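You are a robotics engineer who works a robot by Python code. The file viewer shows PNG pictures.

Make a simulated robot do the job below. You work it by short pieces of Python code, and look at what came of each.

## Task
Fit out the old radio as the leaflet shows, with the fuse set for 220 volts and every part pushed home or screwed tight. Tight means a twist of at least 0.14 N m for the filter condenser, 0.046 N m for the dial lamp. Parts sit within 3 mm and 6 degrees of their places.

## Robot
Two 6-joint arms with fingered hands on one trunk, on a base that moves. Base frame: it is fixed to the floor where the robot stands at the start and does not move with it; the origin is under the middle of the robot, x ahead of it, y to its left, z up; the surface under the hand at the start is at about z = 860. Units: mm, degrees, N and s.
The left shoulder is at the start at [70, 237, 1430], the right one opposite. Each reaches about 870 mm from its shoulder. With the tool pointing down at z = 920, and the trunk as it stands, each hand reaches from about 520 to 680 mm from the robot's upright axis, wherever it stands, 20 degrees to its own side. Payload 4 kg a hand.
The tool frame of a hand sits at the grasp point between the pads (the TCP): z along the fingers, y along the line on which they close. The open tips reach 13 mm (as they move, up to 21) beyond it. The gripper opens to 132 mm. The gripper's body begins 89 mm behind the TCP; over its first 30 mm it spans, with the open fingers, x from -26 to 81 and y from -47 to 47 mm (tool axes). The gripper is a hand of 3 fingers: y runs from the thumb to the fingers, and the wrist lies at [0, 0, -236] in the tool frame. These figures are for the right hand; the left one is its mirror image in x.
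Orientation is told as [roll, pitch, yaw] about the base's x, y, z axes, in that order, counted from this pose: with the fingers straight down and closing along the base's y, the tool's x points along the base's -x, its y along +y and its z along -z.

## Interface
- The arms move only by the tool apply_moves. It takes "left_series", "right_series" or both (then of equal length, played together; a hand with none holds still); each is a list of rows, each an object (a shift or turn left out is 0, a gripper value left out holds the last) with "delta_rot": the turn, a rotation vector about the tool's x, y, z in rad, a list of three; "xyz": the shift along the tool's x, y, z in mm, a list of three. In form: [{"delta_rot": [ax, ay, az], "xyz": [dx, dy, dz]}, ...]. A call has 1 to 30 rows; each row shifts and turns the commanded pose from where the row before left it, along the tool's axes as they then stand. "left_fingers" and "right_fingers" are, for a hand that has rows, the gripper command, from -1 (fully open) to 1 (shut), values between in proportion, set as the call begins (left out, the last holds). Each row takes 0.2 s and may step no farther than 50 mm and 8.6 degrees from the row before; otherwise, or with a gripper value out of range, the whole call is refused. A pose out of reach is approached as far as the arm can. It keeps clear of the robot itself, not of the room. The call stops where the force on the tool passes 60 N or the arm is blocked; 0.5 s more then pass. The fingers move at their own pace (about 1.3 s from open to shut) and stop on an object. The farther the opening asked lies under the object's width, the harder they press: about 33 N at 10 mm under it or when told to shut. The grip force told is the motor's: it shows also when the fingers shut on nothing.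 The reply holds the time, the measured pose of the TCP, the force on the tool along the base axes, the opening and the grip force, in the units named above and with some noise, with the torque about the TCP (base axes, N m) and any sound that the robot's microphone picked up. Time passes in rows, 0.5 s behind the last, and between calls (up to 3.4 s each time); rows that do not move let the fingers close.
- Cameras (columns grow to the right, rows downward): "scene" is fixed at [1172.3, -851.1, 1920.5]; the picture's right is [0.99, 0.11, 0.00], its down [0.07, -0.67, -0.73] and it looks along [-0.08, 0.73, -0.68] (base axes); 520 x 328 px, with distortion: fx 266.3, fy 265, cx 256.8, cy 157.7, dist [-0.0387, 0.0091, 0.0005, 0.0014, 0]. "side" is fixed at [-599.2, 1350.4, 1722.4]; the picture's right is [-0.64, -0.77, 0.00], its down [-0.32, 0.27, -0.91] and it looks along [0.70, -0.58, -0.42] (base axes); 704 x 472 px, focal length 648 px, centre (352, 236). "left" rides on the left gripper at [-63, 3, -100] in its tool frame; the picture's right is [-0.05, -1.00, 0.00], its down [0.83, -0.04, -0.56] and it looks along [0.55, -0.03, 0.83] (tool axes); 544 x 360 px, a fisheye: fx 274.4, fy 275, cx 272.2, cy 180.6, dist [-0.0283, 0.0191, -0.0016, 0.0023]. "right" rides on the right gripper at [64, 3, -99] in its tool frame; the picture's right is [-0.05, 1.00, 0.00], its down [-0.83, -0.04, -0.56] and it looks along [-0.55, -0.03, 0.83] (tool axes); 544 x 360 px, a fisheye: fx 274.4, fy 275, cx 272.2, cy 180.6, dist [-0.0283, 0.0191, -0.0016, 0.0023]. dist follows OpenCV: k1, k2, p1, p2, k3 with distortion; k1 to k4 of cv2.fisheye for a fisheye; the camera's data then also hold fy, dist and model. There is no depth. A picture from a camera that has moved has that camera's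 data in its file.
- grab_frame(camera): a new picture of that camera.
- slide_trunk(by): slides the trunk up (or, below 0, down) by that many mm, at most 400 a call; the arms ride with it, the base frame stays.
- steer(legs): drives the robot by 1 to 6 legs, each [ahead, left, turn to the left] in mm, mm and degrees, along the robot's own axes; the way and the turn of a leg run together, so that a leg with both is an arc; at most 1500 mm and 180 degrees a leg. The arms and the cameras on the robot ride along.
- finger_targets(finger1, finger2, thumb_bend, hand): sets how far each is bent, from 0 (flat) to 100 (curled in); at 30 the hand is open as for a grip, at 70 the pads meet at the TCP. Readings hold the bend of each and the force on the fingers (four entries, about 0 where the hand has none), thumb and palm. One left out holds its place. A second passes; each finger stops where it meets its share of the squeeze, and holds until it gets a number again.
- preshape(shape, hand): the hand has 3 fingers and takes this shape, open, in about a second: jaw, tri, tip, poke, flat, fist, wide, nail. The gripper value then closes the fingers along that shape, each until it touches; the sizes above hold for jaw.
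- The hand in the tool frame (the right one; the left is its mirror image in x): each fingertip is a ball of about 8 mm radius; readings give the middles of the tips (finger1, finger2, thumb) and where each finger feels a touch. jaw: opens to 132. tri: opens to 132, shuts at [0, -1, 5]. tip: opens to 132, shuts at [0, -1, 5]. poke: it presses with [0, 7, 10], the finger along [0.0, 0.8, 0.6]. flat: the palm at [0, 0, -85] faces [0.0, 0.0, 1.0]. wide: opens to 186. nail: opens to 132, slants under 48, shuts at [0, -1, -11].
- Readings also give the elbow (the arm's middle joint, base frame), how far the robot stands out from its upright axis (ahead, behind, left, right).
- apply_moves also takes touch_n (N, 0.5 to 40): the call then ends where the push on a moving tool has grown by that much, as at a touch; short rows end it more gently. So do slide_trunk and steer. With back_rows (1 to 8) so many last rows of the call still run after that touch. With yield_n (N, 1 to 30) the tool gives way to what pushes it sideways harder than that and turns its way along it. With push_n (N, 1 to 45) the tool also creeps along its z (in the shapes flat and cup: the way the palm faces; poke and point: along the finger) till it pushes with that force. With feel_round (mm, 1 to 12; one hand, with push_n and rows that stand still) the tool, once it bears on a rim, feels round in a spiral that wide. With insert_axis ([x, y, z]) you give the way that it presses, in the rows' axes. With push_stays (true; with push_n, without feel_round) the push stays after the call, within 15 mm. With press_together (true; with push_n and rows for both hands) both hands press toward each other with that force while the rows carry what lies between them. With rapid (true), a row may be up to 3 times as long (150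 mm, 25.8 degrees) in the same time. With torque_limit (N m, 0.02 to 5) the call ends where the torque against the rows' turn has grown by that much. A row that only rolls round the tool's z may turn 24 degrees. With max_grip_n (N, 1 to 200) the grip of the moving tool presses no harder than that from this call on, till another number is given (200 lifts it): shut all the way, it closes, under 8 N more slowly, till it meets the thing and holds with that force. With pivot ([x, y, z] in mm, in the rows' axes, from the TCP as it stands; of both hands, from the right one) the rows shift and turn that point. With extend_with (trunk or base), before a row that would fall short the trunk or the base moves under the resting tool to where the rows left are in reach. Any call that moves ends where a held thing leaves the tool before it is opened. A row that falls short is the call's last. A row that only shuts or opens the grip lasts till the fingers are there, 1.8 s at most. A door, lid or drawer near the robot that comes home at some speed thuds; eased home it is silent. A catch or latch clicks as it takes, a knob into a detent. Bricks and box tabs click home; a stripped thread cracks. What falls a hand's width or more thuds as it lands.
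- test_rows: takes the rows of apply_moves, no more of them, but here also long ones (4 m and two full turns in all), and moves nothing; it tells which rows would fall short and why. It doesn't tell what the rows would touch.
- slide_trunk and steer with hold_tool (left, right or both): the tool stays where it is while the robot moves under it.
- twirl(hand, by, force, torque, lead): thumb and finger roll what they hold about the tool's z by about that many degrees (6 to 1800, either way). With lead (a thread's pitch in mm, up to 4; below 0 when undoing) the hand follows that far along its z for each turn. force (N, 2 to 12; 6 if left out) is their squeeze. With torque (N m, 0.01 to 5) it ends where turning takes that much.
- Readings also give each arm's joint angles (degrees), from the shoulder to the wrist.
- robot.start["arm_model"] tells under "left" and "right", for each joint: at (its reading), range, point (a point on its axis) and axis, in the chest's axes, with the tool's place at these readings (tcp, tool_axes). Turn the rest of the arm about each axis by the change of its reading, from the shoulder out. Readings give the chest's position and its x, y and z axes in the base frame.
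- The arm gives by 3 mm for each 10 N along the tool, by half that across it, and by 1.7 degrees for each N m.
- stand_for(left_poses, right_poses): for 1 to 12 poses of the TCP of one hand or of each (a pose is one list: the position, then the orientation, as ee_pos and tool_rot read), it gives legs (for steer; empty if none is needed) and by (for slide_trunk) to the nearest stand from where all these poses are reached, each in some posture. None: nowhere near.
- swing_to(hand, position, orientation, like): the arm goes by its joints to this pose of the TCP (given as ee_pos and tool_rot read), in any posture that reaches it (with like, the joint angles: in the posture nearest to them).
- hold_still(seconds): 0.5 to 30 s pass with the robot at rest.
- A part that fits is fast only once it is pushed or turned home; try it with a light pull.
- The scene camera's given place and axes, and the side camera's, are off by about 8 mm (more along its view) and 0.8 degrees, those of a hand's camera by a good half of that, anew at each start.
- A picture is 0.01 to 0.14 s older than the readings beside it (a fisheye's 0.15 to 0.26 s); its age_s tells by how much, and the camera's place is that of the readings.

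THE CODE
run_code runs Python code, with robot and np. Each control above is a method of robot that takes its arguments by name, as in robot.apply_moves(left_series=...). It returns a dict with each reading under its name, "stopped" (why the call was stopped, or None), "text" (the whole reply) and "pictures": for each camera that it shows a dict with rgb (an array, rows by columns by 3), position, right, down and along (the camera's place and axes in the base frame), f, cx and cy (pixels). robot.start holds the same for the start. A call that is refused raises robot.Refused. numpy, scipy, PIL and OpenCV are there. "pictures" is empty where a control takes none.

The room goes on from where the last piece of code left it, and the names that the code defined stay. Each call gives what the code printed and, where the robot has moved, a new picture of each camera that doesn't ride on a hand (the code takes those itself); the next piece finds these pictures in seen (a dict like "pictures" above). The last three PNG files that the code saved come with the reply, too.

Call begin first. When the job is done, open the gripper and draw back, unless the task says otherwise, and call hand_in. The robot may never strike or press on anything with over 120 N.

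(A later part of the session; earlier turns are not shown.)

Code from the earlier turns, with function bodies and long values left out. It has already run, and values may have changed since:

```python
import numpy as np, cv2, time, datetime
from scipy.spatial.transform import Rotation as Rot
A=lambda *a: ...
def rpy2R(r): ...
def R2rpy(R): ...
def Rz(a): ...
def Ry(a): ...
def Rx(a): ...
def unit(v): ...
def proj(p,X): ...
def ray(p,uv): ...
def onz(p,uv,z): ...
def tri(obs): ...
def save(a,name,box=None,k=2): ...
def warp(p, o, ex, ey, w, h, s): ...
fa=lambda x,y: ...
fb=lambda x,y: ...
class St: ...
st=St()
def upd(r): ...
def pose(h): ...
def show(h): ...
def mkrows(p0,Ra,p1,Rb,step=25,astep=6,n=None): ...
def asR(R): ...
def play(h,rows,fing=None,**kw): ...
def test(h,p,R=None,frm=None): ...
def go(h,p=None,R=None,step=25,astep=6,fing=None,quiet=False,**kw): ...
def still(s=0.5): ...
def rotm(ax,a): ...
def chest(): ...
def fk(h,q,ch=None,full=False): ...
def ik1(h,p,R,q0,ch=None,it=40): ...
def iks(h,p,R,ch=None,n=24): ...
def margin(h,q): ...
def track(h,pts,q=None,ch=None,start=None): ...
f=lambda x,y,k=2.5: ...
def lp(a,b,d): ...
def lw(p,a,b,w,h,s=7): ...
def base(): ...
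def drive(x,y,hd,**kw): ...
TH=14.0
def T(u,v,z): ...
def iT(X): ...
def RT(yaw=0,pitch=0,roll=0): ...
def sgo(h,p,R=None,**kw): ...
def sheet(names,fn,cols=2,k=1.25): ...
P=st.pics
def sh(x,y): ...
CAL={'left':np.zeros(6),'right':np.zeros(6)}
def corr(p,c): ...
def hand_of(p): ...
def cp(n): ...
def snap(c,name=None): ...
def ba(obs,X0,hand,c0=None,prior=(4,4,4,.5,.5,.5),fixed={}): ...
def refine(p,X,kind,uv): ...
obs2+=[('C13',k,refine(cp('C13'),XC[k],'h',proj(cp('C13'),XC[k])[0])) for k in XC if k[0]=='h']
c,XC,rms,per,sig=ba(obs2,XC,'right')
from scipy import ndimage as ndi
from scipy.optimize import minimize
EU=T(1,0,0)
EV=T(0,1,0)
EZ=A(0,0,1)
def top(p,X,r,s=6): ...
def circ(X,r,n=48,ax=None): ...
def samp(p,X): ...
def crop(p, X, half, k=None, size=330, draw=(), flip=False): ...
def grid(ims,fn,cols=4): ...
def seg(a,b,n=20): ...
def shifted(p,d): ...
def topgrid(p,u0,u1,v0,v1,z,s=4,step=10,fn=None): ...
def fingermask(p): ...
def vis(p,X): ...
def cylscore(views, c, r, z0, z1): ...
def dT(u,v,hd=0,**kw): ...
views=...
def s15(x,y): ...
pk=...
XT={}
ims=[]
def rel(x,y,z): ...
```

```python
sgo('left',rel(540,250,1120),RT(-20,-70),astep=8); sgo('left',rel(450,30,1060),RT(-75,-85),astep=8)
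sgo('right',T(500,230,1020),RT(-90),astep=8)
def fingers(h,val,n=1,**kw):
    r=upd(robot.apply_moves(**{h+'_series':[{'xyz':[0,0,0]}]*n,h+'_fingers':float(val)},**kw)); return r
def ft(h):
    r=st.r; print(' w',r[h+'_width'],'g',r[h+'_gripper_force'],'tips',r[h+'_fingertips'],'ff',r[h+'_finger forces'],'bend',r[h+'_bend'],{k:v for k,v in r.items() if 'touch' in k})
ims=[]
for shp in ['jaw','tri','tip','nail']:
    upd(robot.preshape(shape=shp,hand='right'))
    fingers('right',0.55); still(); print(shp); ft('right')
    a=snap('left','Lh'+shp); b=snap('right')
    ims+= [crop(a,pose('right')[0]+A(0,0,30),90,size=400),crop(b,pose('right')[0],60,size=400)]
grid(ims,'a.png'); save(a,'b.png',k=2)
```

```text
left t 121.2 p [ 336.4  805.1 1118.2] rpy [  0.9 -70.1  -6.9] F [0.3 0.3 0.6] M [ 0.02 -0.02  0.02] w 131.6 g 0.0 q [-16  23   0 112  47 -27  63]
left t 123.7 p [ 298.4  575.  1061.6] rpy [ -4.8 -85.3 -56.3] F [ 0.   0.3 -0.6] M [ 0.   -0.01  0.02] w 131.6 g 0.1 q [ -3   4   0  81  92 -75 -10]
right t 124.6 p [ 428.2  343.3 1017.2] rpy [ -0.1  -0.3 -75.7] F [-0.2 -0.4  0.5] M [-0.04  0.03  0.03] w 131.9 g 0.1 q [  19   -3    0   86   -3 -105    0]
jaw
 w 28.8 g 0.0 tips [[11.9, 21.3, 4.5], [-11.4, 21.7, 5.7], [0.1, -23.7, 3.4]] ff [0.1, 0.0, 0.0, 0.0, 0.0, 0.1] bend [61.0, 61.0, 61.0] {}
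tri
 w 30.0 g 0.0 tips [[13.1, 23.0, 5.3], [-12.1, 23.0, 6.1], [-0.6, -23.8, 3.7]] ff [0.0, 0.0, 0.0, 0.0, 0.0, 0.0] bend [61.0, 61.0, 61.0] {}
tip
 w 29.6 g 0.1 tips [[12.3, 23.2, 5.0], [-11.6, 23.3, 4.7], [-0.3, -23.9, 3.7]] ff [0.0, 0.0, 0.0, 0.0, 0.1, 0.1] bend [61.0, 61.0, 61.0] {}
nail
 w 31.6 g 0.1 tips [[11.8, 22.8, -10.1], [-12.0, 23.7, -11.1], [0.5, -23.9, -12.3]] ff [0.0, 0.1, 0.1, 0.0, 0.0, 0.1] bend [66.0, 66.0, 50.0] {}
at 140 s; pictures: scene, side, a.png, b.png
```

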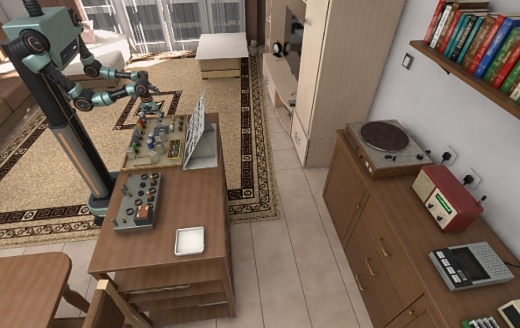

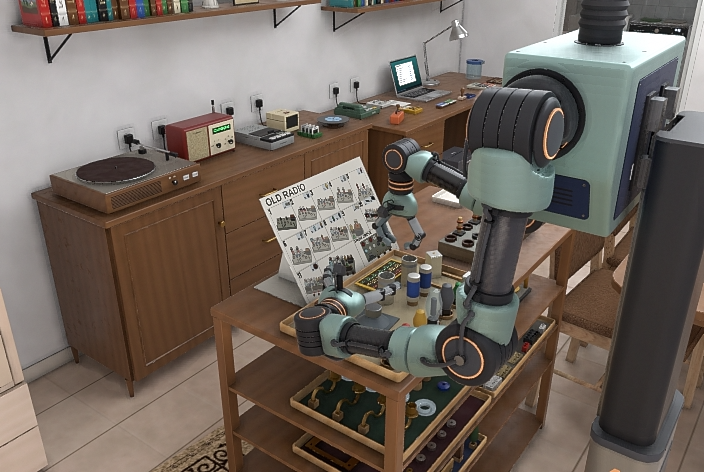

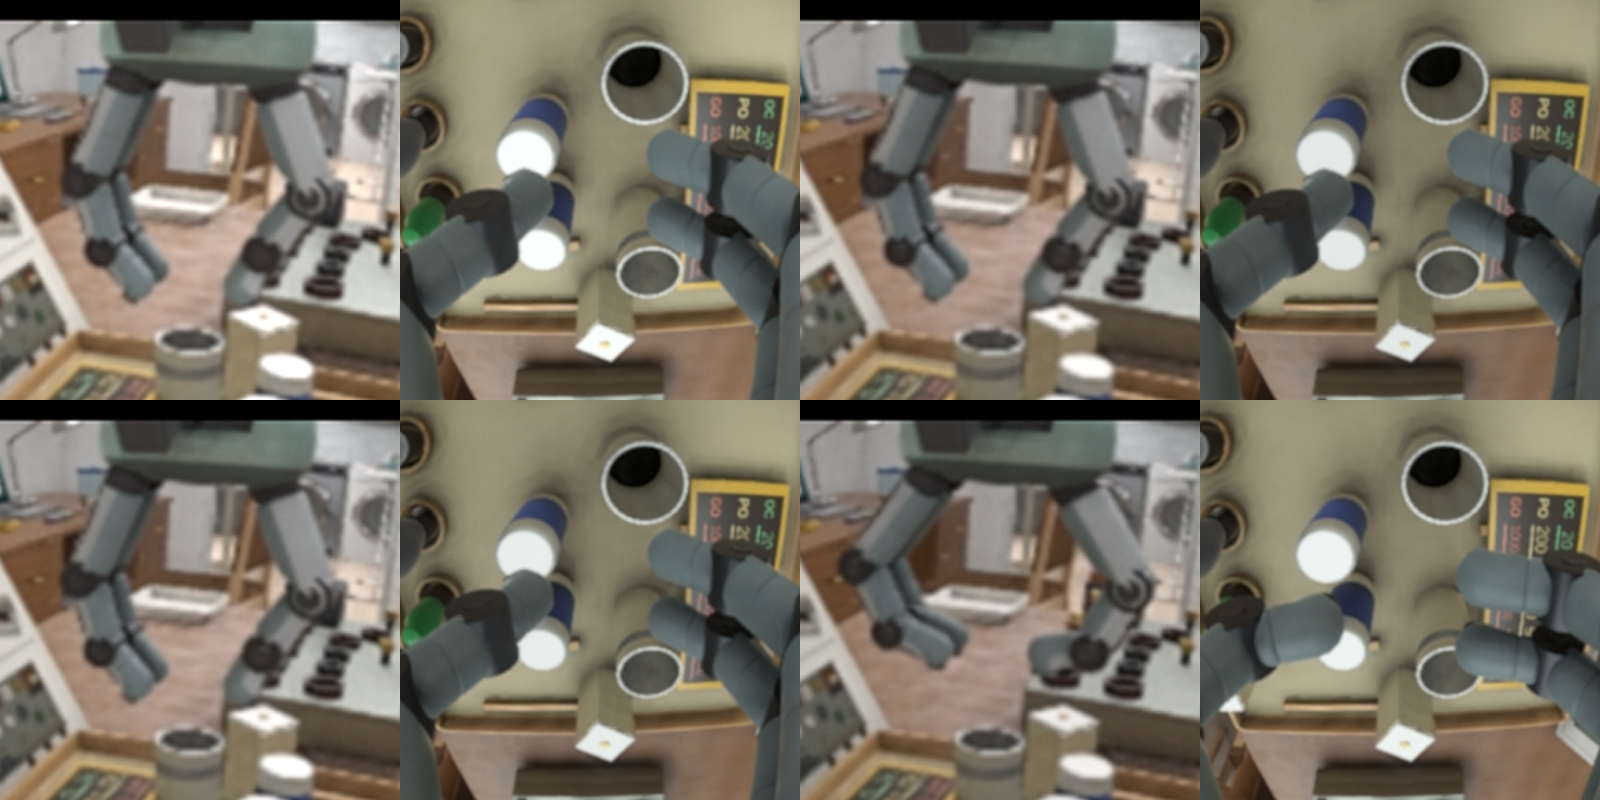

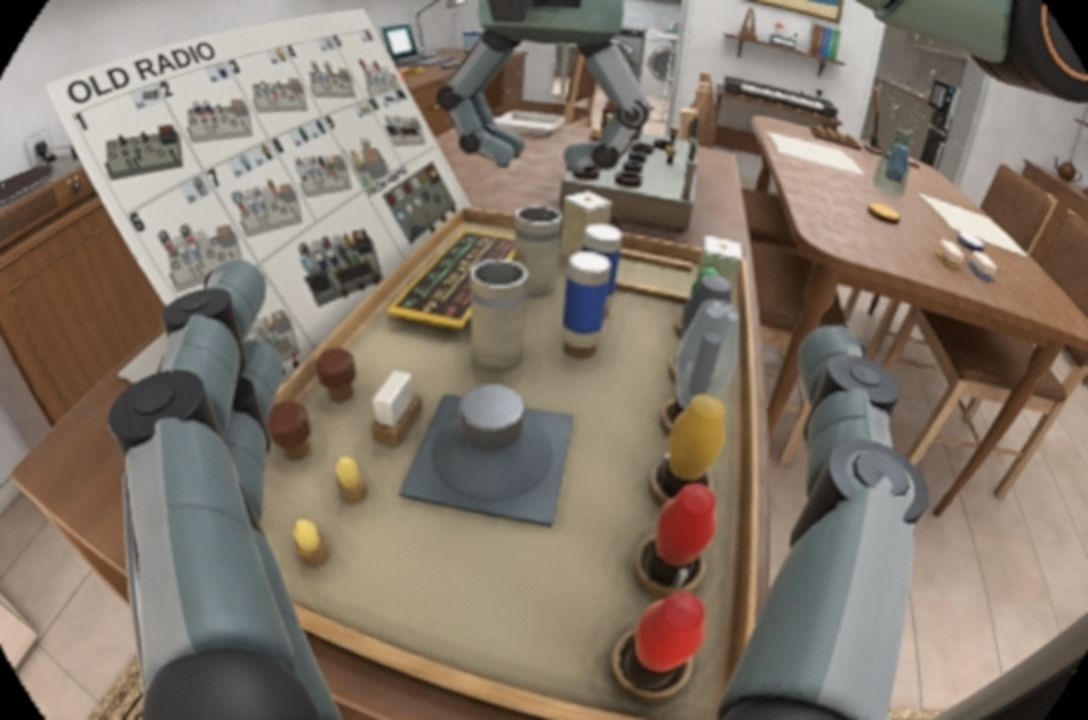

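```python
lib8=r'''
def gval(w): return float(np.clip(1-w/66.,-1,1))
def fingers(h,val,n=1,**kw):
    return upd(robot.apply_moves(**{h+'_series':[{'xyz':[0,0,0]}]*n,h+'_fingers':float(val)},**kw))
def ft(h):
    r=st.r; print(' w',r[h+'_width'],'g',r[h+'_gripper_force'],'tips',r[h+'_fingertips'],'ff',r[h+'_finger forces'],{k:v for k,v in r.items() if 'touch' in k})
def pgo(h,p,R=None,tol=.3,it=3,quiet=False,**kw):
    p=A(p); R=pose(h)[1] if R is None else asR(R)
    kw.setdefault('astep',8)
    r=sgo(h,p,R,quiet=True,**kw)
    if r['stopped']: show(h); raise RuntimeError('stopped')
    for i in range(it):
        still(.6); p0,Ra=pose(h); e=np.linalg.norm(p-p0); ea=np.degrees(np.linalg.norm(Rot.from_matrix(Ra.T@R).as_rotvec()))
        if e<tol and ea<.25: break
        if i<it-1: go(h,p,R,quiet=True)
    if not quiet: sT(h)
def sT(h):
    r=st.r; p,R=pose(h)
    print(h,'t',r['t'],'uvz',iT(p).round(1),'rpy',R2rpy(Rz(-TH)@R).round(1),'F',iT(r[h+'_force']).round(1),'M',np.round(iT(r[h+'_moment']),3).tolist(),'w',r[h+'_width'],'g',r[h+'_gripper_force'],'q',np.round(r[h+'_joint angles']).astype(int))
def tips(h):
    p,R=pose(h); return A(st.r[h+'_fingertips'])@R.T+p
def tipcirc(h):
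    t=A(st.r[h+'_fingertips']); M=2*(t[1:,:2]-t[0,:2]); b=(t[1:,:2]**2).sum(1)-(t[0,:2]**2).sum(); c=np.linalg.solve(M,b)
    return c,np.linalg.norm(t[0,:2]-c)-8
'''
open('lib8.py','w').write(lib8); exec(lib8)
upd(robot.preshape(shape='jaw',hand='right')); fingers('right',gval(42))
X=XT['condA']
pgo('right',A(X[0],X[1],1000),RT(-90)); pgo('right',A(X[0],X[1],968),RT(-90))
a=snap('right','g1'); b=snap('left','Lg1')
dr=[circ(X,15),circ(X-A(0,0,67),15)]
grid([crop(a,X-A(0,0,20),50,size=600,draw=dr),crop(b,X-A(0,0,20),70,size=600,draw=dr)],'a.png',2)
```

```text
right t 147.4 uvz [ 459.7  160.6 1000.8] rpy [ -0.2   0.  -90.2] F [-0.9 -0.7 -0.8] M [-0.027, 0.017, 0.01] w 42.5 g 0.0 q [  12    9    0   92    9 -104    0]
right t 151.4 uvz [461.2 160.2 967.2] rpy [  0.3   0.2 -89.7] F [-0.1 -0.1 -0.2] M [-0.015, -0.017, 0.02] w 42.5 g 0.0 q [ 11   8   0  87   9 -98  -1]
at 151 s; pictures: scene, side, a.png
```

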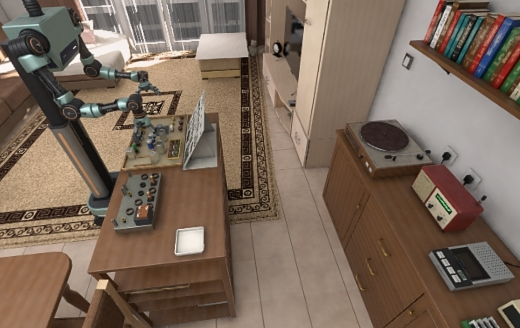

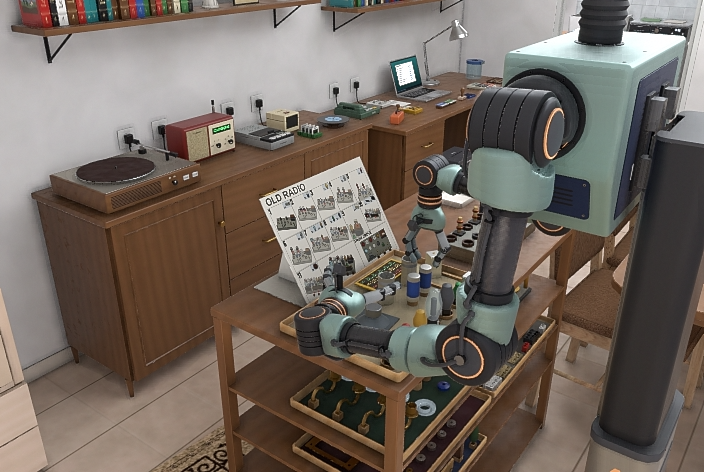

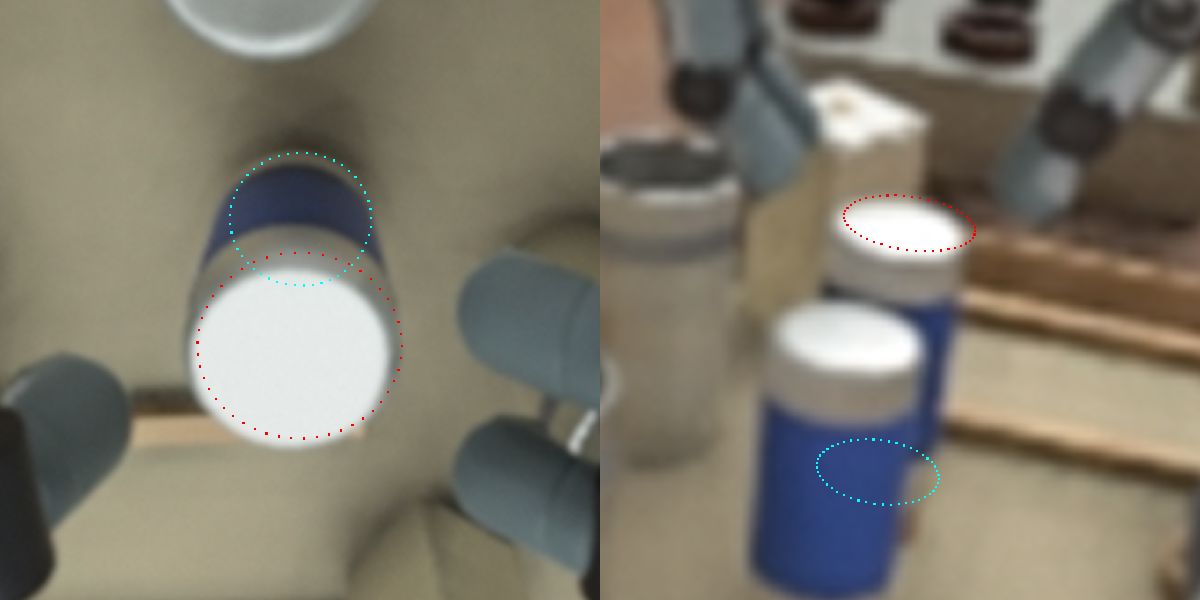

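```python
def blob(p,X):
    s=8;r=22; im=top(p,X,r,s).astype(float); m=(im.min(2)>190); lab,n=ndi.label(m); l=lab[r*s,r*s]; cy,cx=ndi.center_of_mass(lab==l)
    return iT(X+EU*(r-cy/s)+EV*(r-cx/s))[:2]
def step(h,d,**kw):
    R=pose(h)[1]; return upd(robot.apply_moves(**{h+'_series':[{'xyz':[float(x) for x in R.T@T(*d)]}]},**kw))
cum=np.zeros(3)
for d in [(0,0,0),(0,0,0),(-.5,0,0),(-.5,0,0),(-.5,0,0),(-.5,0,0),(-2,0,0),(.5,0,0),(.5,0,0),(2,0,0),(0,1,0),(0,1,0),(0,-1,0),(0,-1,0)]:
    cum+=d; r=step('right',d); p1=iT(pose('right')[0]); still(.6); p2=iT(pose('right')[0]); a=snap('right'); b=blob(a,X)
    print(cum[:2],'move',p1,'still',p2,R2rpy(Rz(-TH)@pose('right')[1]),'obj',b,'rel',b-p2[:2])
```

```text
[0. 0.] move [461.03 160.12 967.2 ] still [461.15 160.2  967.2 ] [  0.3   0.2 -89.7] obj [457.99 157.73] rel [-3.16 -2.46]
[0. 0.] move [461.15 160.2  967.2 ] still [461.15 160.2  967.2 ] [  0.3   0.2 -89.7] obj [458.06 157.73] rel [-3.09 -2.46]
[-0.5  0. ] move [459.24 159.13 968.3 ] still [459.31 159.01 967.8 ] [  0.3   0.2 -89.7] obj [459.13 157.95] rel [-0.18 -1.05]
[-1.  0.] move [460.23 160.22 967.5 ] still [460.13 160.24 967.4 ] [  0.3   0.2 -89.7] obj [459.08 157.91] rel [-1.06 -2.34]
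[-1.5  0. ] move [458.07 159.83 967.4 ] still [458.05 159.73 967.4 ] [  0.3   0.2 -89.7] obj [459.15 157.05] rel [ 1.1  -2.69]
[-2.  0.] move [458.02 159.64 967.4 ] still [458.02 159.64 967.4 ] [  0.3   0.2 -89.7] obj [459.11 157.08] rel [ 1.08 -2.55]
[-4.  0.] move [455.48 159.76 967.  ] still [455.67 159.71 967.2 ] [  0.3   0.2 -89.7] obj [458.43 159.14] rel [ 2.76 -0.57]
[-3.5  0. ] move [455.67 159.71 967.2 ] still [455.7 159.8 967.2] [  0.3   0.2 -89.7] obj [458.4  159.25] rel [ 2.7  -0.55]
[-3.  0.] move [457.35 158.57 967.9 ] still [457.23 158.5  967.8 ] [  0.3   0.2 -89.7] obj [458.88 158.05] rel [ 1.65 -0.45]
[-1.  0.] move [460.16 160.34 967.9 ] still [459.94 160.29 968.4 ] [  0.3   0.2 -89.7] obj [459.13 158.05] rel [-0.81 -2.25]
[-1.  1.] move [459.19 160.17 967.6 ] still [459.31 160.24 967.7 ] [  0.3   0.2 -89.7] obj [459.95 158.09] rel [ 0.64 -2.16]
[-1.  2.] move [458.14 161.36 965.8 ] still [458.14 161.36 966.3 ] [  0.3   0.2 -89.7] obj [459.72 157.27] rel [ 1.58 -4.09]
[-1.  1.] move [459.21 160.27 966.9 ] still [459.48 161.33 968.1 ] [  0.3   0.2 -89.7] obj [460.13 158.82] rel [ 0.65 -2.51]
[-1.  0.] move [459.94 159.05 966.3 ] still [459.94 159.05 966.2 ] [  0.3   0.2 -89.7] obj [459.22 157.43] rel [-0.73 -1.62]
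at 166 s; pictures: scene, side
```

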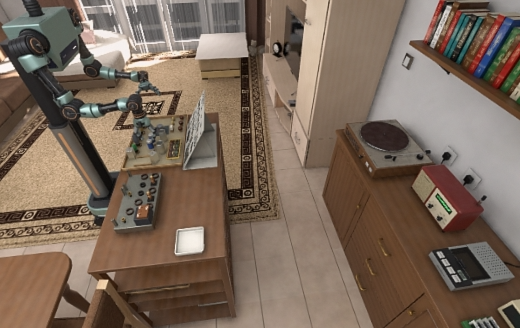

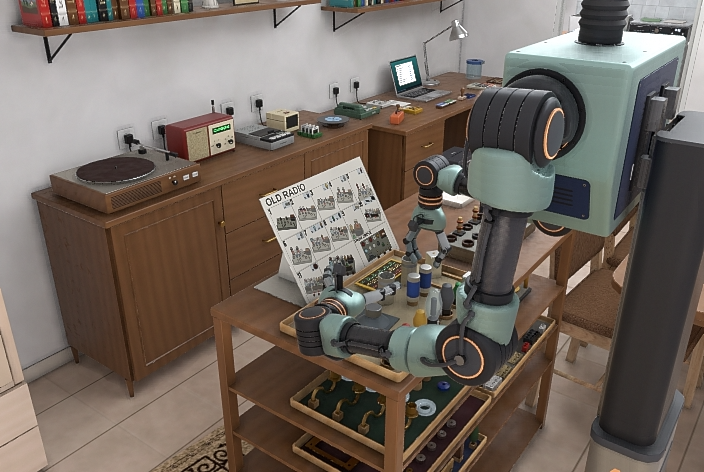

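```python
cum=np.zeros(3)
for d in [(0,0,0),(-.5,0,0),(-.5,0,0),(-.5,0,0),(-2,0,0),(.5,0,0),(.5,0,0),(2,0,0),(0,1,0),(0,1,0),(0,-.5,0),(0,-.5,0),(0,-1,0)]:
    cum+=d; r=step('right',d); still(.6); p2=iT(pose('right')[0]); a=snap('right'); b=blob(a,X); cpos=iT(a['position'])
    print(cum[:2],'read-cum',p2-cum,'cam-cum',cpos-cum,'true err',cpos[:2]-b-cum[:2])
```

```text
[0. 0.] read-cum [459.82 158.98 966.7 ] cam-cum [ 462.08  215.33 1066.89] true err [ 2.92 57.86]
[-0.5  0. ] read-cum [458.28 159.9  967.2 ] cam-cum [ 463.05  215.21 1066.19] true err [ 2.52 57.75]
[-1.  0.] read-cum [459.63 159.59 967.6 ] cam-cum [ 463.09  215.02 1066.27] true err [ 2.99 57.05]
[-1.5  0. ] read-cum [459.72 160.41 967.  ] cam-cum [ 461.62  215.72 1066.18] true err [ 2.41 57.26]
[-3.5  0. ] read-cum [458.71 158.69 967.7 ] cam-cum [ 462.25  216.06 1066.49] true err [ 2.24 57.56]
[-3.  0.] read-cum [458.72 159.9  967.2 ] cam-cum [ 462.39  214.87 1066.57] true err [ 2.24 57.43]
[-2.5  0. ] read-cum [458.22 159.9  967.2 ] cam-cum [ 461.89  214.87 1066.47] true err [ 1.73 57.42]
[-0.5  0. ] read-cum [459.01 160.34 967.  ] cam-cum [ 461.83  215.21 1066.87] true err [ 2.37 57.79]
[-0.5  1. ] read-cum [458.94 159.05 967.8 ] cam-cum [ 462.12  214.97 1065.17] true err [ 2.44 56.63]
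[-0.5  2. ] read-cum [459.78 159.38 966.8 ] cam-cum [ 461.97  214.62 1066.09] true err [ 2.49 57.66]
[-0.5  1.5] read-cum [459.25 159.81 967.1 ] cam-cum [ 462.14  217.45 1065.68] true err [ 2.4  57.44]
[-0.5  1. ] read-cum [458.57 159.65 966.  ] cam-cum [ 461.63  215.5  1065.49] true err [ 2.32 57.22]
[-0.5  0. ] read-cum [459.13 158.76 968.6 ] cam-cum [ 463.83  215.84 1068.17] true err [ 3.29 57.54]
at 181 s; pictures: scene, side
```

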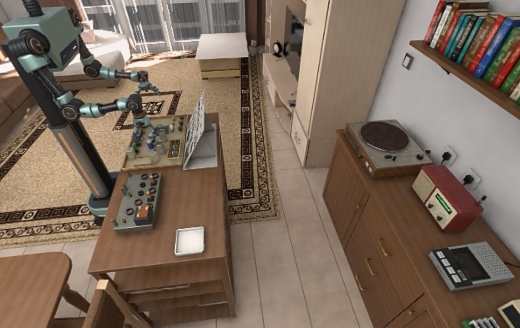

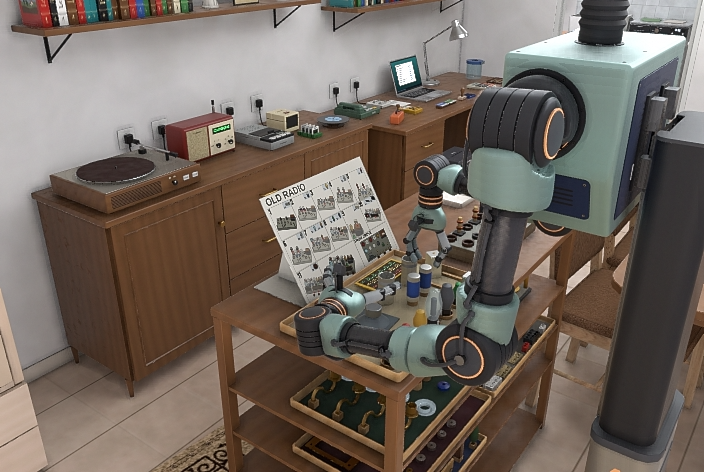

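```python
CT={}
for h in ['left','right']:
    ps=[];Rs=[]
    for n,p in P.items():
        if p['hand']==h:
            tp,tR=p['tcp']; ps.append(tR.T@(p['position']-tp)); Rs.append(tR.T@np.stack([p['right'],p['down'],p['along']],1))
    Rm=Rot.from_matrix(Rs).mean(); CT[h]=(np.mean(ps,0),Rm.as_matrix())
    print(h,len(ps),np.mean(ps,0),np.std(ps,0),np.degrees((Rm.inv()*Rot.from_matrix(Rs)).as_rotvec()).std(0)); print(np.round(Rm.as_matrix().T*100,2))
lib9=r'''
E={}
def rawpose(h): return A(st.r[h+'_ee_pos']), rpy2R(st.r[h+'_tool_rot'])
def ereset(h):
    p,R=rawpose(h); E[h]=dict(p=p,R=R,vp=.35,vr=.04,lp=p,lR=R,lc=None)
def pose(h): return E[h]['p'].copy(),E[h]['R'].copy()
def efuse(h,p,R=None):
    e=E[h]
    if p is not None:
        d=p-e['p']
        if np.linalg.norm(d)>3: e['p']=p; e['vp']=.35
        else: k=e['vp']/(e['vp']+.33); e['p']=e['p']+k*d; e['vp']*=1-k
    if R is not None:
        w=Rot.from_matrix(R@e['R'].T).as_rotvec()
        if np.degrees(np.linalg.norm(w))>1.1: e['R']=R; e['vr']=.04
        else: k=e['vr']/(e['vr']+.04); e['R']=Rot.from_rotvec(k*w).as_matrix()@e['R']; e['vr']*=1-k
def eobs(h):
    e=E[h]; p,R=rawpose(h)
    np_=np.linalg.norm(p-e['lp'])>.45; nr=np.degrees(Rot.from_matrix(R@e['lR'].T).magnitude())>.16
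    efuse(h,p if np_ else None,R if nr else None)
    if np_: e['lp']=p
    if nr: e['lR']=R
def upd(r,keep=False):
    if 'left_ee_pos' in r:
        st.r=r
        for h in ('left','right'):
            if keep: eobs(h)
            else: ereset(h)
    if r.get('stopped'): print('STOPPED:',r['stopped'])
    for l in r['text'].split('\n'):
        k=l.split(':')[0]
        if not any(k.startswith(w) for w in STD) : print('  !!',l)
    return r
STD=[s+'_'+w for s in('left','right') for w in('ee_pos','tool_rot','force','moment','width','gripper_force','shape','bend','finger forces','fingertips','joint angles','elbow')]+['trunk travel','robot x','stands out','chest ','left joints allow','right joints allow']
class _S(list): pass
def _std(k): return k=='t' or any(k.startswith(w) for w in STD)
def upd(r,keep=False):
    if 'left_ee_pos' in r:
        st.r=r
        for h in ('left','right'):
            if keep: eobs(h)
            else: ereset(h)
    if r.get('stopped'): print('STOPPED:',r['stopped'])
    for l in r['text'].split('\n'):
        k=l.split(':')[0]
        if not _std(k) and not (st.mute and 'touch' in k): print('  !!',l)
    return r
st.mute=False
def still(s=0.5): return upd(robot.hold_still(seconds=s),True)
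def play(h,rows,fing=None,**kw):
    r=None
    for i in range(0,len(rows),30):
        rr=rows[i:i+30]; a={h+'_series':rr}
        if fing is not None: a[h+'_fingers']=float(fing)
        r=robot.apply_moves(**a,**kw); e=E[h]; D=0; An=0
        for w in rr:
            d=A(w.get('xyz',[0,0,0])); v=A(w.get('delta_rot',[0,0,0])); D+=np.linalg.norm(d); An+=np.degrees(np.linalg.norm(v))
            e['p']=e['p']+e['R']@d; e['R']=e['R']@Rot.from_rotvec(v).as_matrix()
        e['vp']+=(.0025*D)**2+(.004*An)**2+(.02 if D>0 else 0); e['vr']+=(.0003*D)**2+(.001*An)**2+(.0005 if D>0 else 0)
        special=r['stopped'] or any(k in kw for k in('push_n','yield_n','pivot')) or 'out of reach' in r['text']
        if special: e['vp']=50; e['vr']=5; e['lp']=e['lp']+9; e['lR']=Rx(9)@e['lR']
        upd(r,True)
        if r['stopped']: break
    return r
def fingers(h,val,n=1,**kw): return play(h,[{'xyz':[0,0,0]}]*n,val,**kw)
def shape(h,s): return upd(robot.preshape(shape=s,hand=h),True)
def snap(c,name=None):
    p=robot.grab_frame(camera=c)['pictures'][c]
    if c not in('left','right'): return p
    M=np.stack([p['right'],p['down'],p['along']],1); e=E[c]
    if e['lc'] is None or np.linalg.norm(p['position']-e['lc'])>.45:
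        efuse(c,p['position']-e['R']@CT[c][0]); e['lc']=p['position']
    tp,tR=pose(c); p['raw']=(p['position'],M); p['position']=tp+tR@CT[c][0]; p['right'],p['down'],p['along']=(tR@CT[c][1]).T
    p['tcp']=(tp,tR); p['r']=st.r; p['hand']=c
    if name: st.pics[name]=p
    return cp(p)
def pgo(h,p,R=None,tol=.3,quiet=False,**kw):
    p=A(p); R=pose(h)[1] if R is None else asR(R); kw.setdefault('astep',8)
    r=sgo(h,p,R,quiet=True,**kw)
    if r['stopped']: sT(h); raise RuntimeError('stopped')
    for i in range(2):
        p0,Ra=pose(h); e=np.linalg.norm(p-p0); ea=np.degrees(np.linalg.norm(Rot.from_matrix(Ra.T@R).as_rotvec()))
        if e<tol and ea<.15: break
        go(h,p,R,quiet=True)
    still(.5)
    if not quiet: sT(h)
def step(h,d,n=None,stp=10,**kw):
    p,R=pose(h); return play(h,mkrows(p,R,p+T(*d),R,step=stp,n=n),**kw)
'''
open('lib9.py','w').write(lib9); exec(lib9)
for h in ('left','right'): ereset(h)
```

```text
left 15 [-63.45   3.42 -99.54] [0.91 1.09 0.55] [0.08 0.07 0.08]
[[ -5.18 -99.87  -0.01]
 [ 83.04  -4.3  -55.56]
 [ 55.48  -2.89  83.15]]
right 29 [ 64.54   3.39 -98.61] [0.86 1.08 0.91] [0.09 0.08 0.08]
[[ -5.23  99.86   0.01]
 [-83.09  -4.34 -55.48]
 [-55.4   -2.91  83.2 ]]
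at 181 s; pictures: none, as the robot has not moved
```

```python
for n,p in P.items():
    if 'raw' in p: continue
    h=p['hand']; tp,tR=p['tcp']; M=np.stack([p['right'],p['down'],p['along']],1); p['raw']=(p['position'],M)
    Rm=Rot.from_matrix([M@CT[h][1].T,tR]).mean().as_matrix()
    tp=(tp+p['position']-Rm@CT[h][0])/2; p['tcp']=(tp,Rm); p['position']=tp+Rm@CT[h][0]; p['right'],p['down'],p['along']=(Rm@CT[h][1]).T
obsT=[(n,k,s15(*uv)) for k in pk if k[:4]!='cond' for n,uv in pk[k].items()]
c,XX,rms,per,sig=ba(obs2+obsT,{**XC,**{k:XT[k] for k in XT if k[:4]!='cond'}},'right'); print(c,sig,rms,CAL['right'])
CAL['right']=c
for k in XX: print(k,iT(XX[k]))
X=T(459.3,158.6,945.5)
pgo('right',A(X[0],X[1],968),RT(-90))
a=snap('right','g1')
def band(X,r,zs): return [circ(A(X[0],X[1],z),r) for z in zs]
grid([crop(cp(n),X-A(0,0,20),40,size=500,draw=band(X,15,[944,932,878])) for n in ['g1','T1','T2','T5','T7','T8']],'a.png',3)
```

```text
[ 1.95  7.46  4.3  -0.13 -0.22 -0.03] [0.44 0.61 0.5  0.14 0.11 0.08] 1.089860640704352 [ 1.73  6.53  4.58 -0.26 -0.1  -0.24]
h220 [ 515.55 -384.59  965.66]
hc [ 515.5  -365.34  965.8 ]
h110 [ 515.56 -346.28  965.66]
h130 [ 534.72 -365.46  965.75]
lampR [ 426.2  -371.69  929.34]
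lampL [ 422.29 -220.96  929.76]
coilR [ 524.66 -252.5   957.28]
coilL [ 524.57 -150.46  956.99]
canA [354.23 110.8  936.3 ]
canB [492.43  58.86 936.74]
shA [523.37 133.93 939.8 ]
shB [519.99 249.05 939.69]
  !! left_mean force: [0.16, -0.35, 0.56]
  !! right_mean force: [0.16, 0.17, 0.1]
right t 182.7 uvz [459.3 158.6 968.3] rpy [ -0.   -0.  -90.1] F [ 0.8  0.1 -0.6] M [0.017, 0.027, -0.02] w 42.5 g 0.1 q [ 11   8   0  87   8 -98   0]
at 183 s; pictures: scene, side, a.png
```

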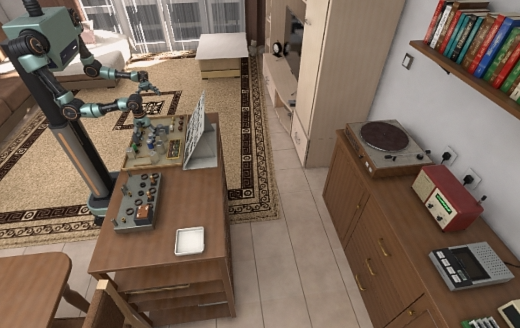

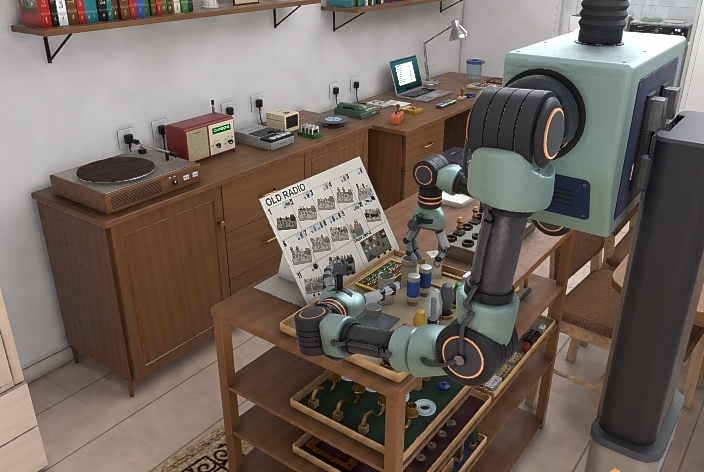

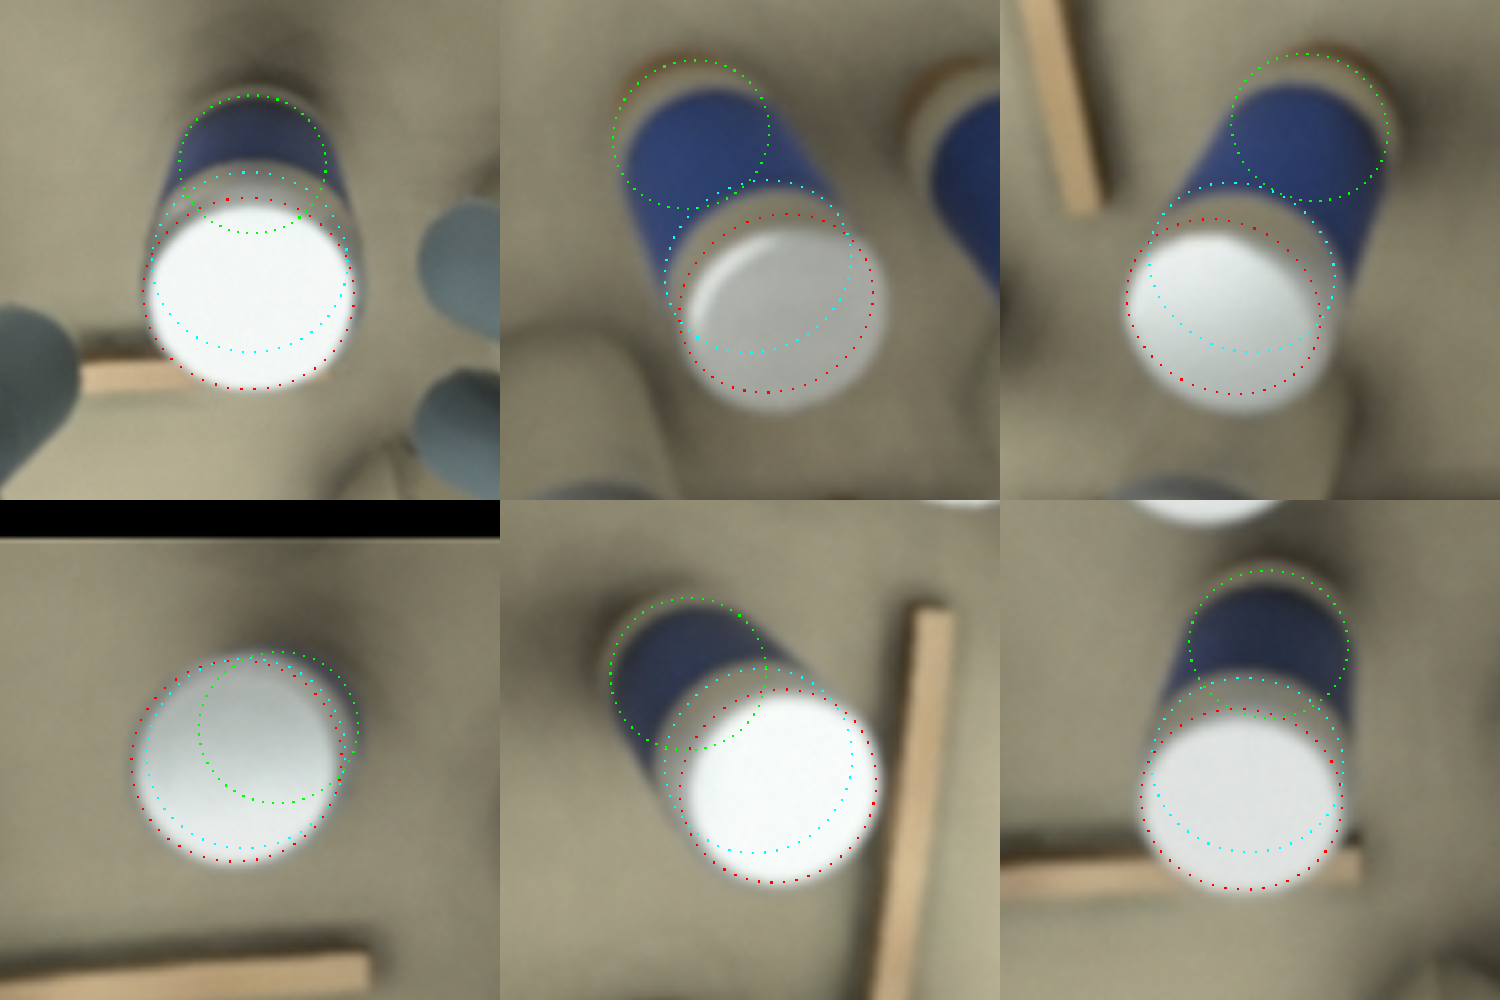

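```python
STD+=['left_mean','right_mean']
def bandpts(p,C,ax,r,z1,z2,eps=.8):
    # inner/outer sample pairs round the visible part of a band on a cylinder
    ax=unit(ax); d=p['position']-C; d=d-ax*(d@ax); D=np.linalg.norm(d); a=d/D; b=np.cross(ax,a); w0=np.arccos(min(1,r/D))
    w=np.linspace(-w0,w0,21)[2:-2]; N=np.outer(np.cos(w),a)+np.outer(np.sin(w),b); I=[];O=[]
    k=eps*np.linalg.norm(p['position']-C-ax*z1)/max(D-r,1)
    for z,s in((z1,1),(z2,-1)): I.append(C+N*r+ax*(z+s*k)); O.append(C+N*r+ax*(z-s*k))
    zz=np.linspace(z1,z2,14)[1:-1]
    for s in(-1,1):
        n=np.cos(w0)*a+s*np.sin(w0)*b; I.append(C+n*(r-eps)+np.outer(zz,ax)); O.append(C+n*(r+eps)+np.outer(zz,ax))
    return np.vstack(I),np.vstack(O)
def bandscore(views,C,ax,r,z1,z2,col):
    t=0
    for p in views:
        I,O=bandpts(p,C,ax,r,z1,z2); a,ok=samp(p,I); b,_=samp(p,O); t+=(((a-b)@col)*ok).mean()
    return t/len(views)
BLUE=A(-.7,-.3,1)
for k,ns in (('condA',['g1','T1','T2','T6','T7','T8']),('condB',['T2','T6','T7','T8'])):
    vs=[cp(n) for n in ns]; x=iT(XT[k])
    s=minimize(lambda x:-bandscore(vs,T(x[0],x[1],0),EZ,x[2],x[3],x[4],BLUE),[x[0],x[1],16,890,933],method='Powell'); print(k,s.x,s.fun)
    if k=='condA': xa=s.x
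    else: xb=s.x
X=T(xa[0],xa[1],948)
grid([crop(cp(n),X-A(0,0,20),40,size=500,draw=band(X,xa[2],[947,xa[4],880])) for n in ['g1','T1','T2','T5','T7','T8']],'a.png',3)
```

```text
condA [460.1  159.68  16.36 893.32 934.82] -19.26161784796879
condB [460.19 217.67  16.34 893.11 935.1 ] -18.418470903922774
at 183 s; pictures: a.png
```

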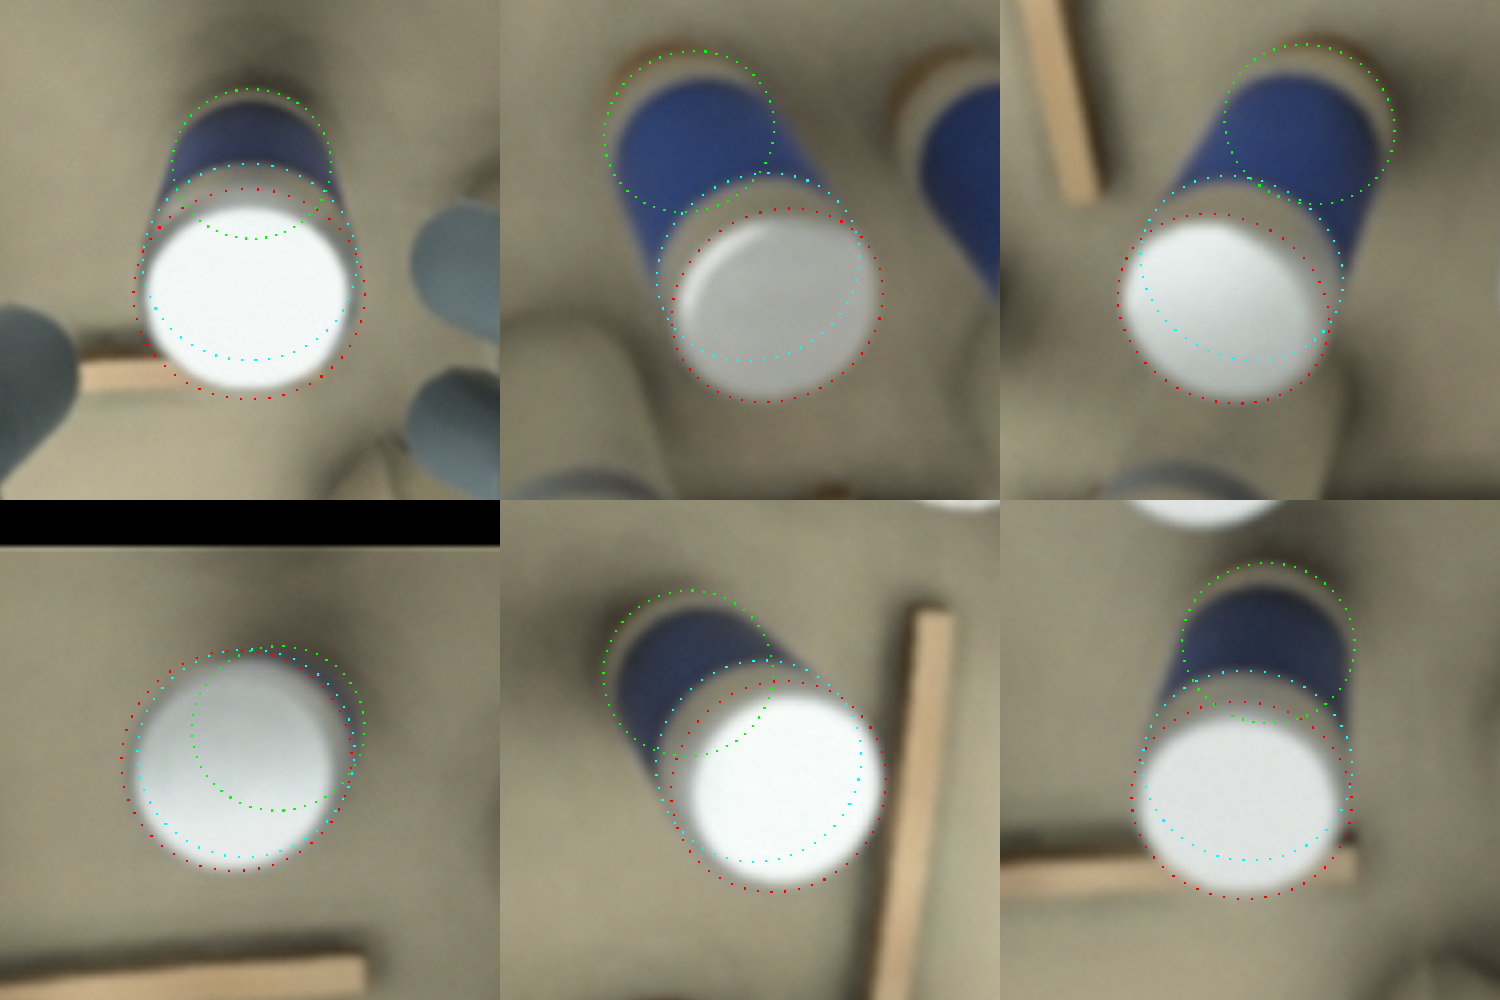

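```python
pgo('right',T(459.5,159.7,965),RT(-90),quiet=True)
pgo('right',T(459.5,159.7,943),RT(-90),step=8)
fingers('right',1,n=3,max_grip_n=20); still(); sT('right'); ft('right'); print(tipcirc('right'))
a=snap('right','g2')
step('right',(0,0,6),stp=2); still(); sT('right')
step('right',(0,0,64),stp=8); still(1); sT('right'); ft('right')
a2=snap('right','g3'); b=snap('left','Lg3'); tp,tR=pose('right')
grid([crop(a,a['tcp'][0]-A(0,0,20),50,size=500),crop(a2,tp-A(0,0,20),50,size=500),crop(b,tp-A(0,0,30),60,size=500)],'a.png',3)
```

```text
right t 186.1 uvz [459.4 159.5 942.9] rpy [  0.   0. -90.] F [-0.2  0.   0.2] M [-0.005, 0.022, 0.0] w 42.5 g 0.1 q [ 11   8   0  83   7 -94  -1]
  !! right_touch: [[8.5, 14.5, 4.4], [-8.0, 14.7, 5.3], [-1.5, -14.3, 4.3]]
  !! right_touch: [[8.4, 14.2, 4.6], [-8.7, 15.3, 4.5], [-1.2, -14.7, 4.2]]
right t 188.3 uvz [459.4 159.5 942.9] rpy [  0.   0. -90.] F [-0.   0.4  0.4] M [0.002, 0.01, -0.02] w 25.8 g 13.9 q [ 11   8   0  83   7 -94  -1]
 w 25.8 g 13.9 tips [[12.1, 19.3, 4.6], [-12.1, 20.5, 5.4], [-0.3, -19.8, 4.6]] ff [5.6, 6.4, 0.0, 0.0, 12.0, 0.0] {'right_touch': [[8.4, 14.2, 4.6], [-8.7, 15.3, 4.5], [-1.2, -14.7, 4.2]]}
(array([-0.89,  1.9 ]), np.float64(13.712180395022362))
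  !! right_touch: [[8.5, 14.2, 3.7], [-9.4, 15.6, 4.9], [-0.6, -14.0, 4.5]]
  !! right_touch: [[8.6, 14.2, 5.2], [-8.2, 15.4, 4.6], [-1.3, -14.2, 4.4]]
right t 189.9 uvz [459.6 159.4 949. ] rpy [  0.   0. -90.] F [ 0.3  0.  -0.7] M [-0.005, 0.022, -0.01] w 24.8 g 19.8 q [ 11   8   0  84   8 -95  -1]
  !! right_touch: [[8.4, 14.4, 4.9], [-9.6, 15.2, 4.9], [-1.0, -13.4, 3.7]]
  !! right_touch: [[7.9, 14.1, 5.2], [-8.6, 14.6, 4.8], [-0.7, -13.6, 3.5]]
right t 192.9 uvz [ 459.3  159.4 1013.3] rpy [  0.   0. -90.] F [ 0.5 -0.   0.1] M [0.029, -0.007, -0.01] w 24.9 g 20.1 q [  12    9    0   94    9 -106    1]
 w 24.9 g 20.1 tips [[12.1, 19.3, 4.6], [-12.1, 20.5, 5.4], [-0.5, -20.0, 2.3]] ff [8.1, 9.4, 0.0, 0.1, 17.0, 0.0] {'right_touch': [[7.9, 14.1, 5.2], [-8.6, 14.6, 4.8], [-0.7, -13.6, 3.5]]}
at 193 s; pictures: scene, side, a.png
```

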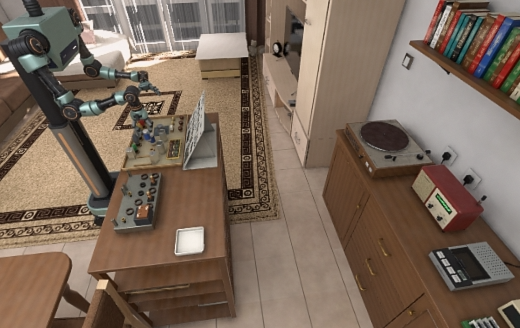

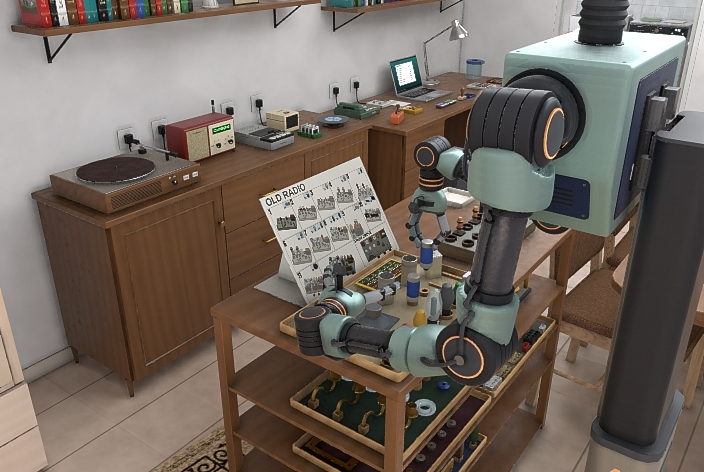

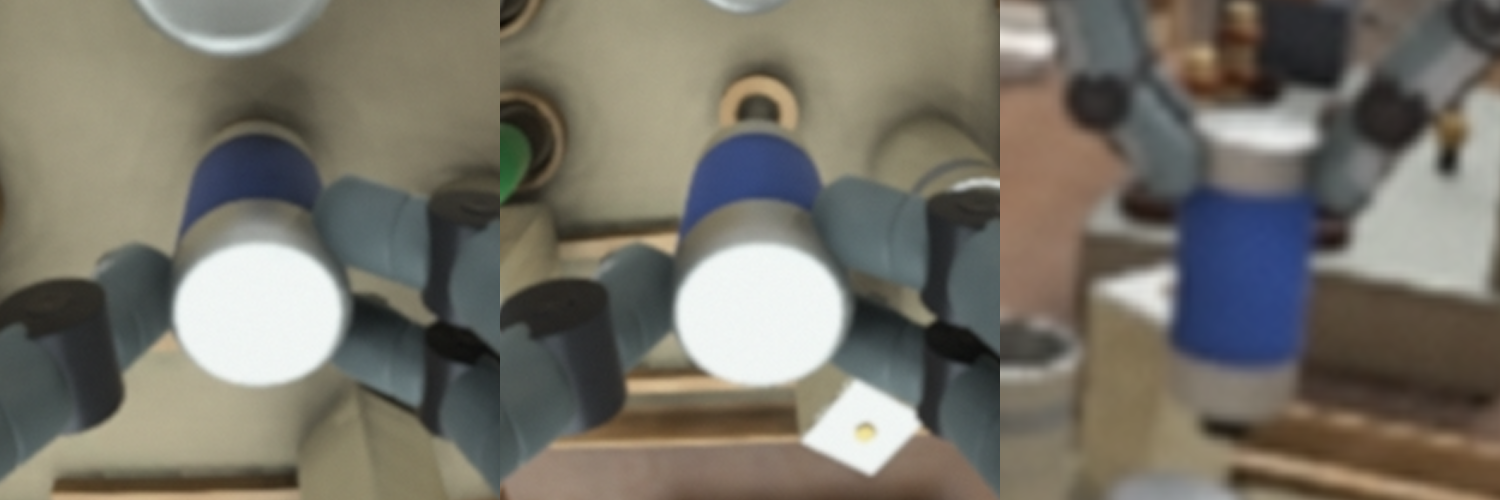

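```python
st.mute=True
pgo('right',T(480,160,1052),RT(-90))
dT(-30,70); still(); sT('right'); sT('left')
lv=[(450,100,1060,-75,-85,0),(430,0,1000,-75,-85,0),(470,0,1000,-85,-70,0),(440,20,1020,-75,-85,0)]
for v in lv: print(track('left',[(T(*v[:3]),RT(*v[3:]))]))
b=snap('left','LC0'); save(b,'a.png',k=2.5)
```

```text
right t 194.7 uvz [ 480.   159.9 1051.8] rpy [  0.   0. -90.] F [-0.9 -0.2 -0.3] M [0.032, 0.002, -0.04] w 24.9 g 19.6 q [  17    9    0   94    9 -111    1]
base [-41.3  58.   14.4]
base uv [-26.04  66.27]
right t 198.3 uvz [ 473.1 -222.5 1052.8] rpy [ -0.1   0.1 -89.4] F [ 0.6 -0.5 -0.5] M [-0.015, -0.017, 0.0] w 25.1 g 19.7 q [  18    7    0   96    6 -113    0]
left t 198.3 uvz [ 422.2  103.3 1062.9] rpy [ -4.7 -85.2 -69.7] F [-1.1 -0.2  1. ] M [0.012, 0.007, 0.0] w 131.6 g 0.1 q [ -3   6   0  81  95 -75 -10]
(array([  4.,   3.,   0.,  74.,  92., -76., -11.]), np.float64(26.4), np.float64(0.0))
(array([  5.,  -8.,   0.,  60.,  84., -71., -24.]), np.float64(14.6), np.float64(0.0))
(array([ 17.,  -9.,   0.,  57.,  64., -76., -12.]), np.float64(14.1), np.float64(0.1))
(array([  5.,  -6.,   0.,  65.,  85., -72., -19.]), np.float64(16.6), np.float64(0.0))
at 198 s; pictures: scene, side, a.png
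```

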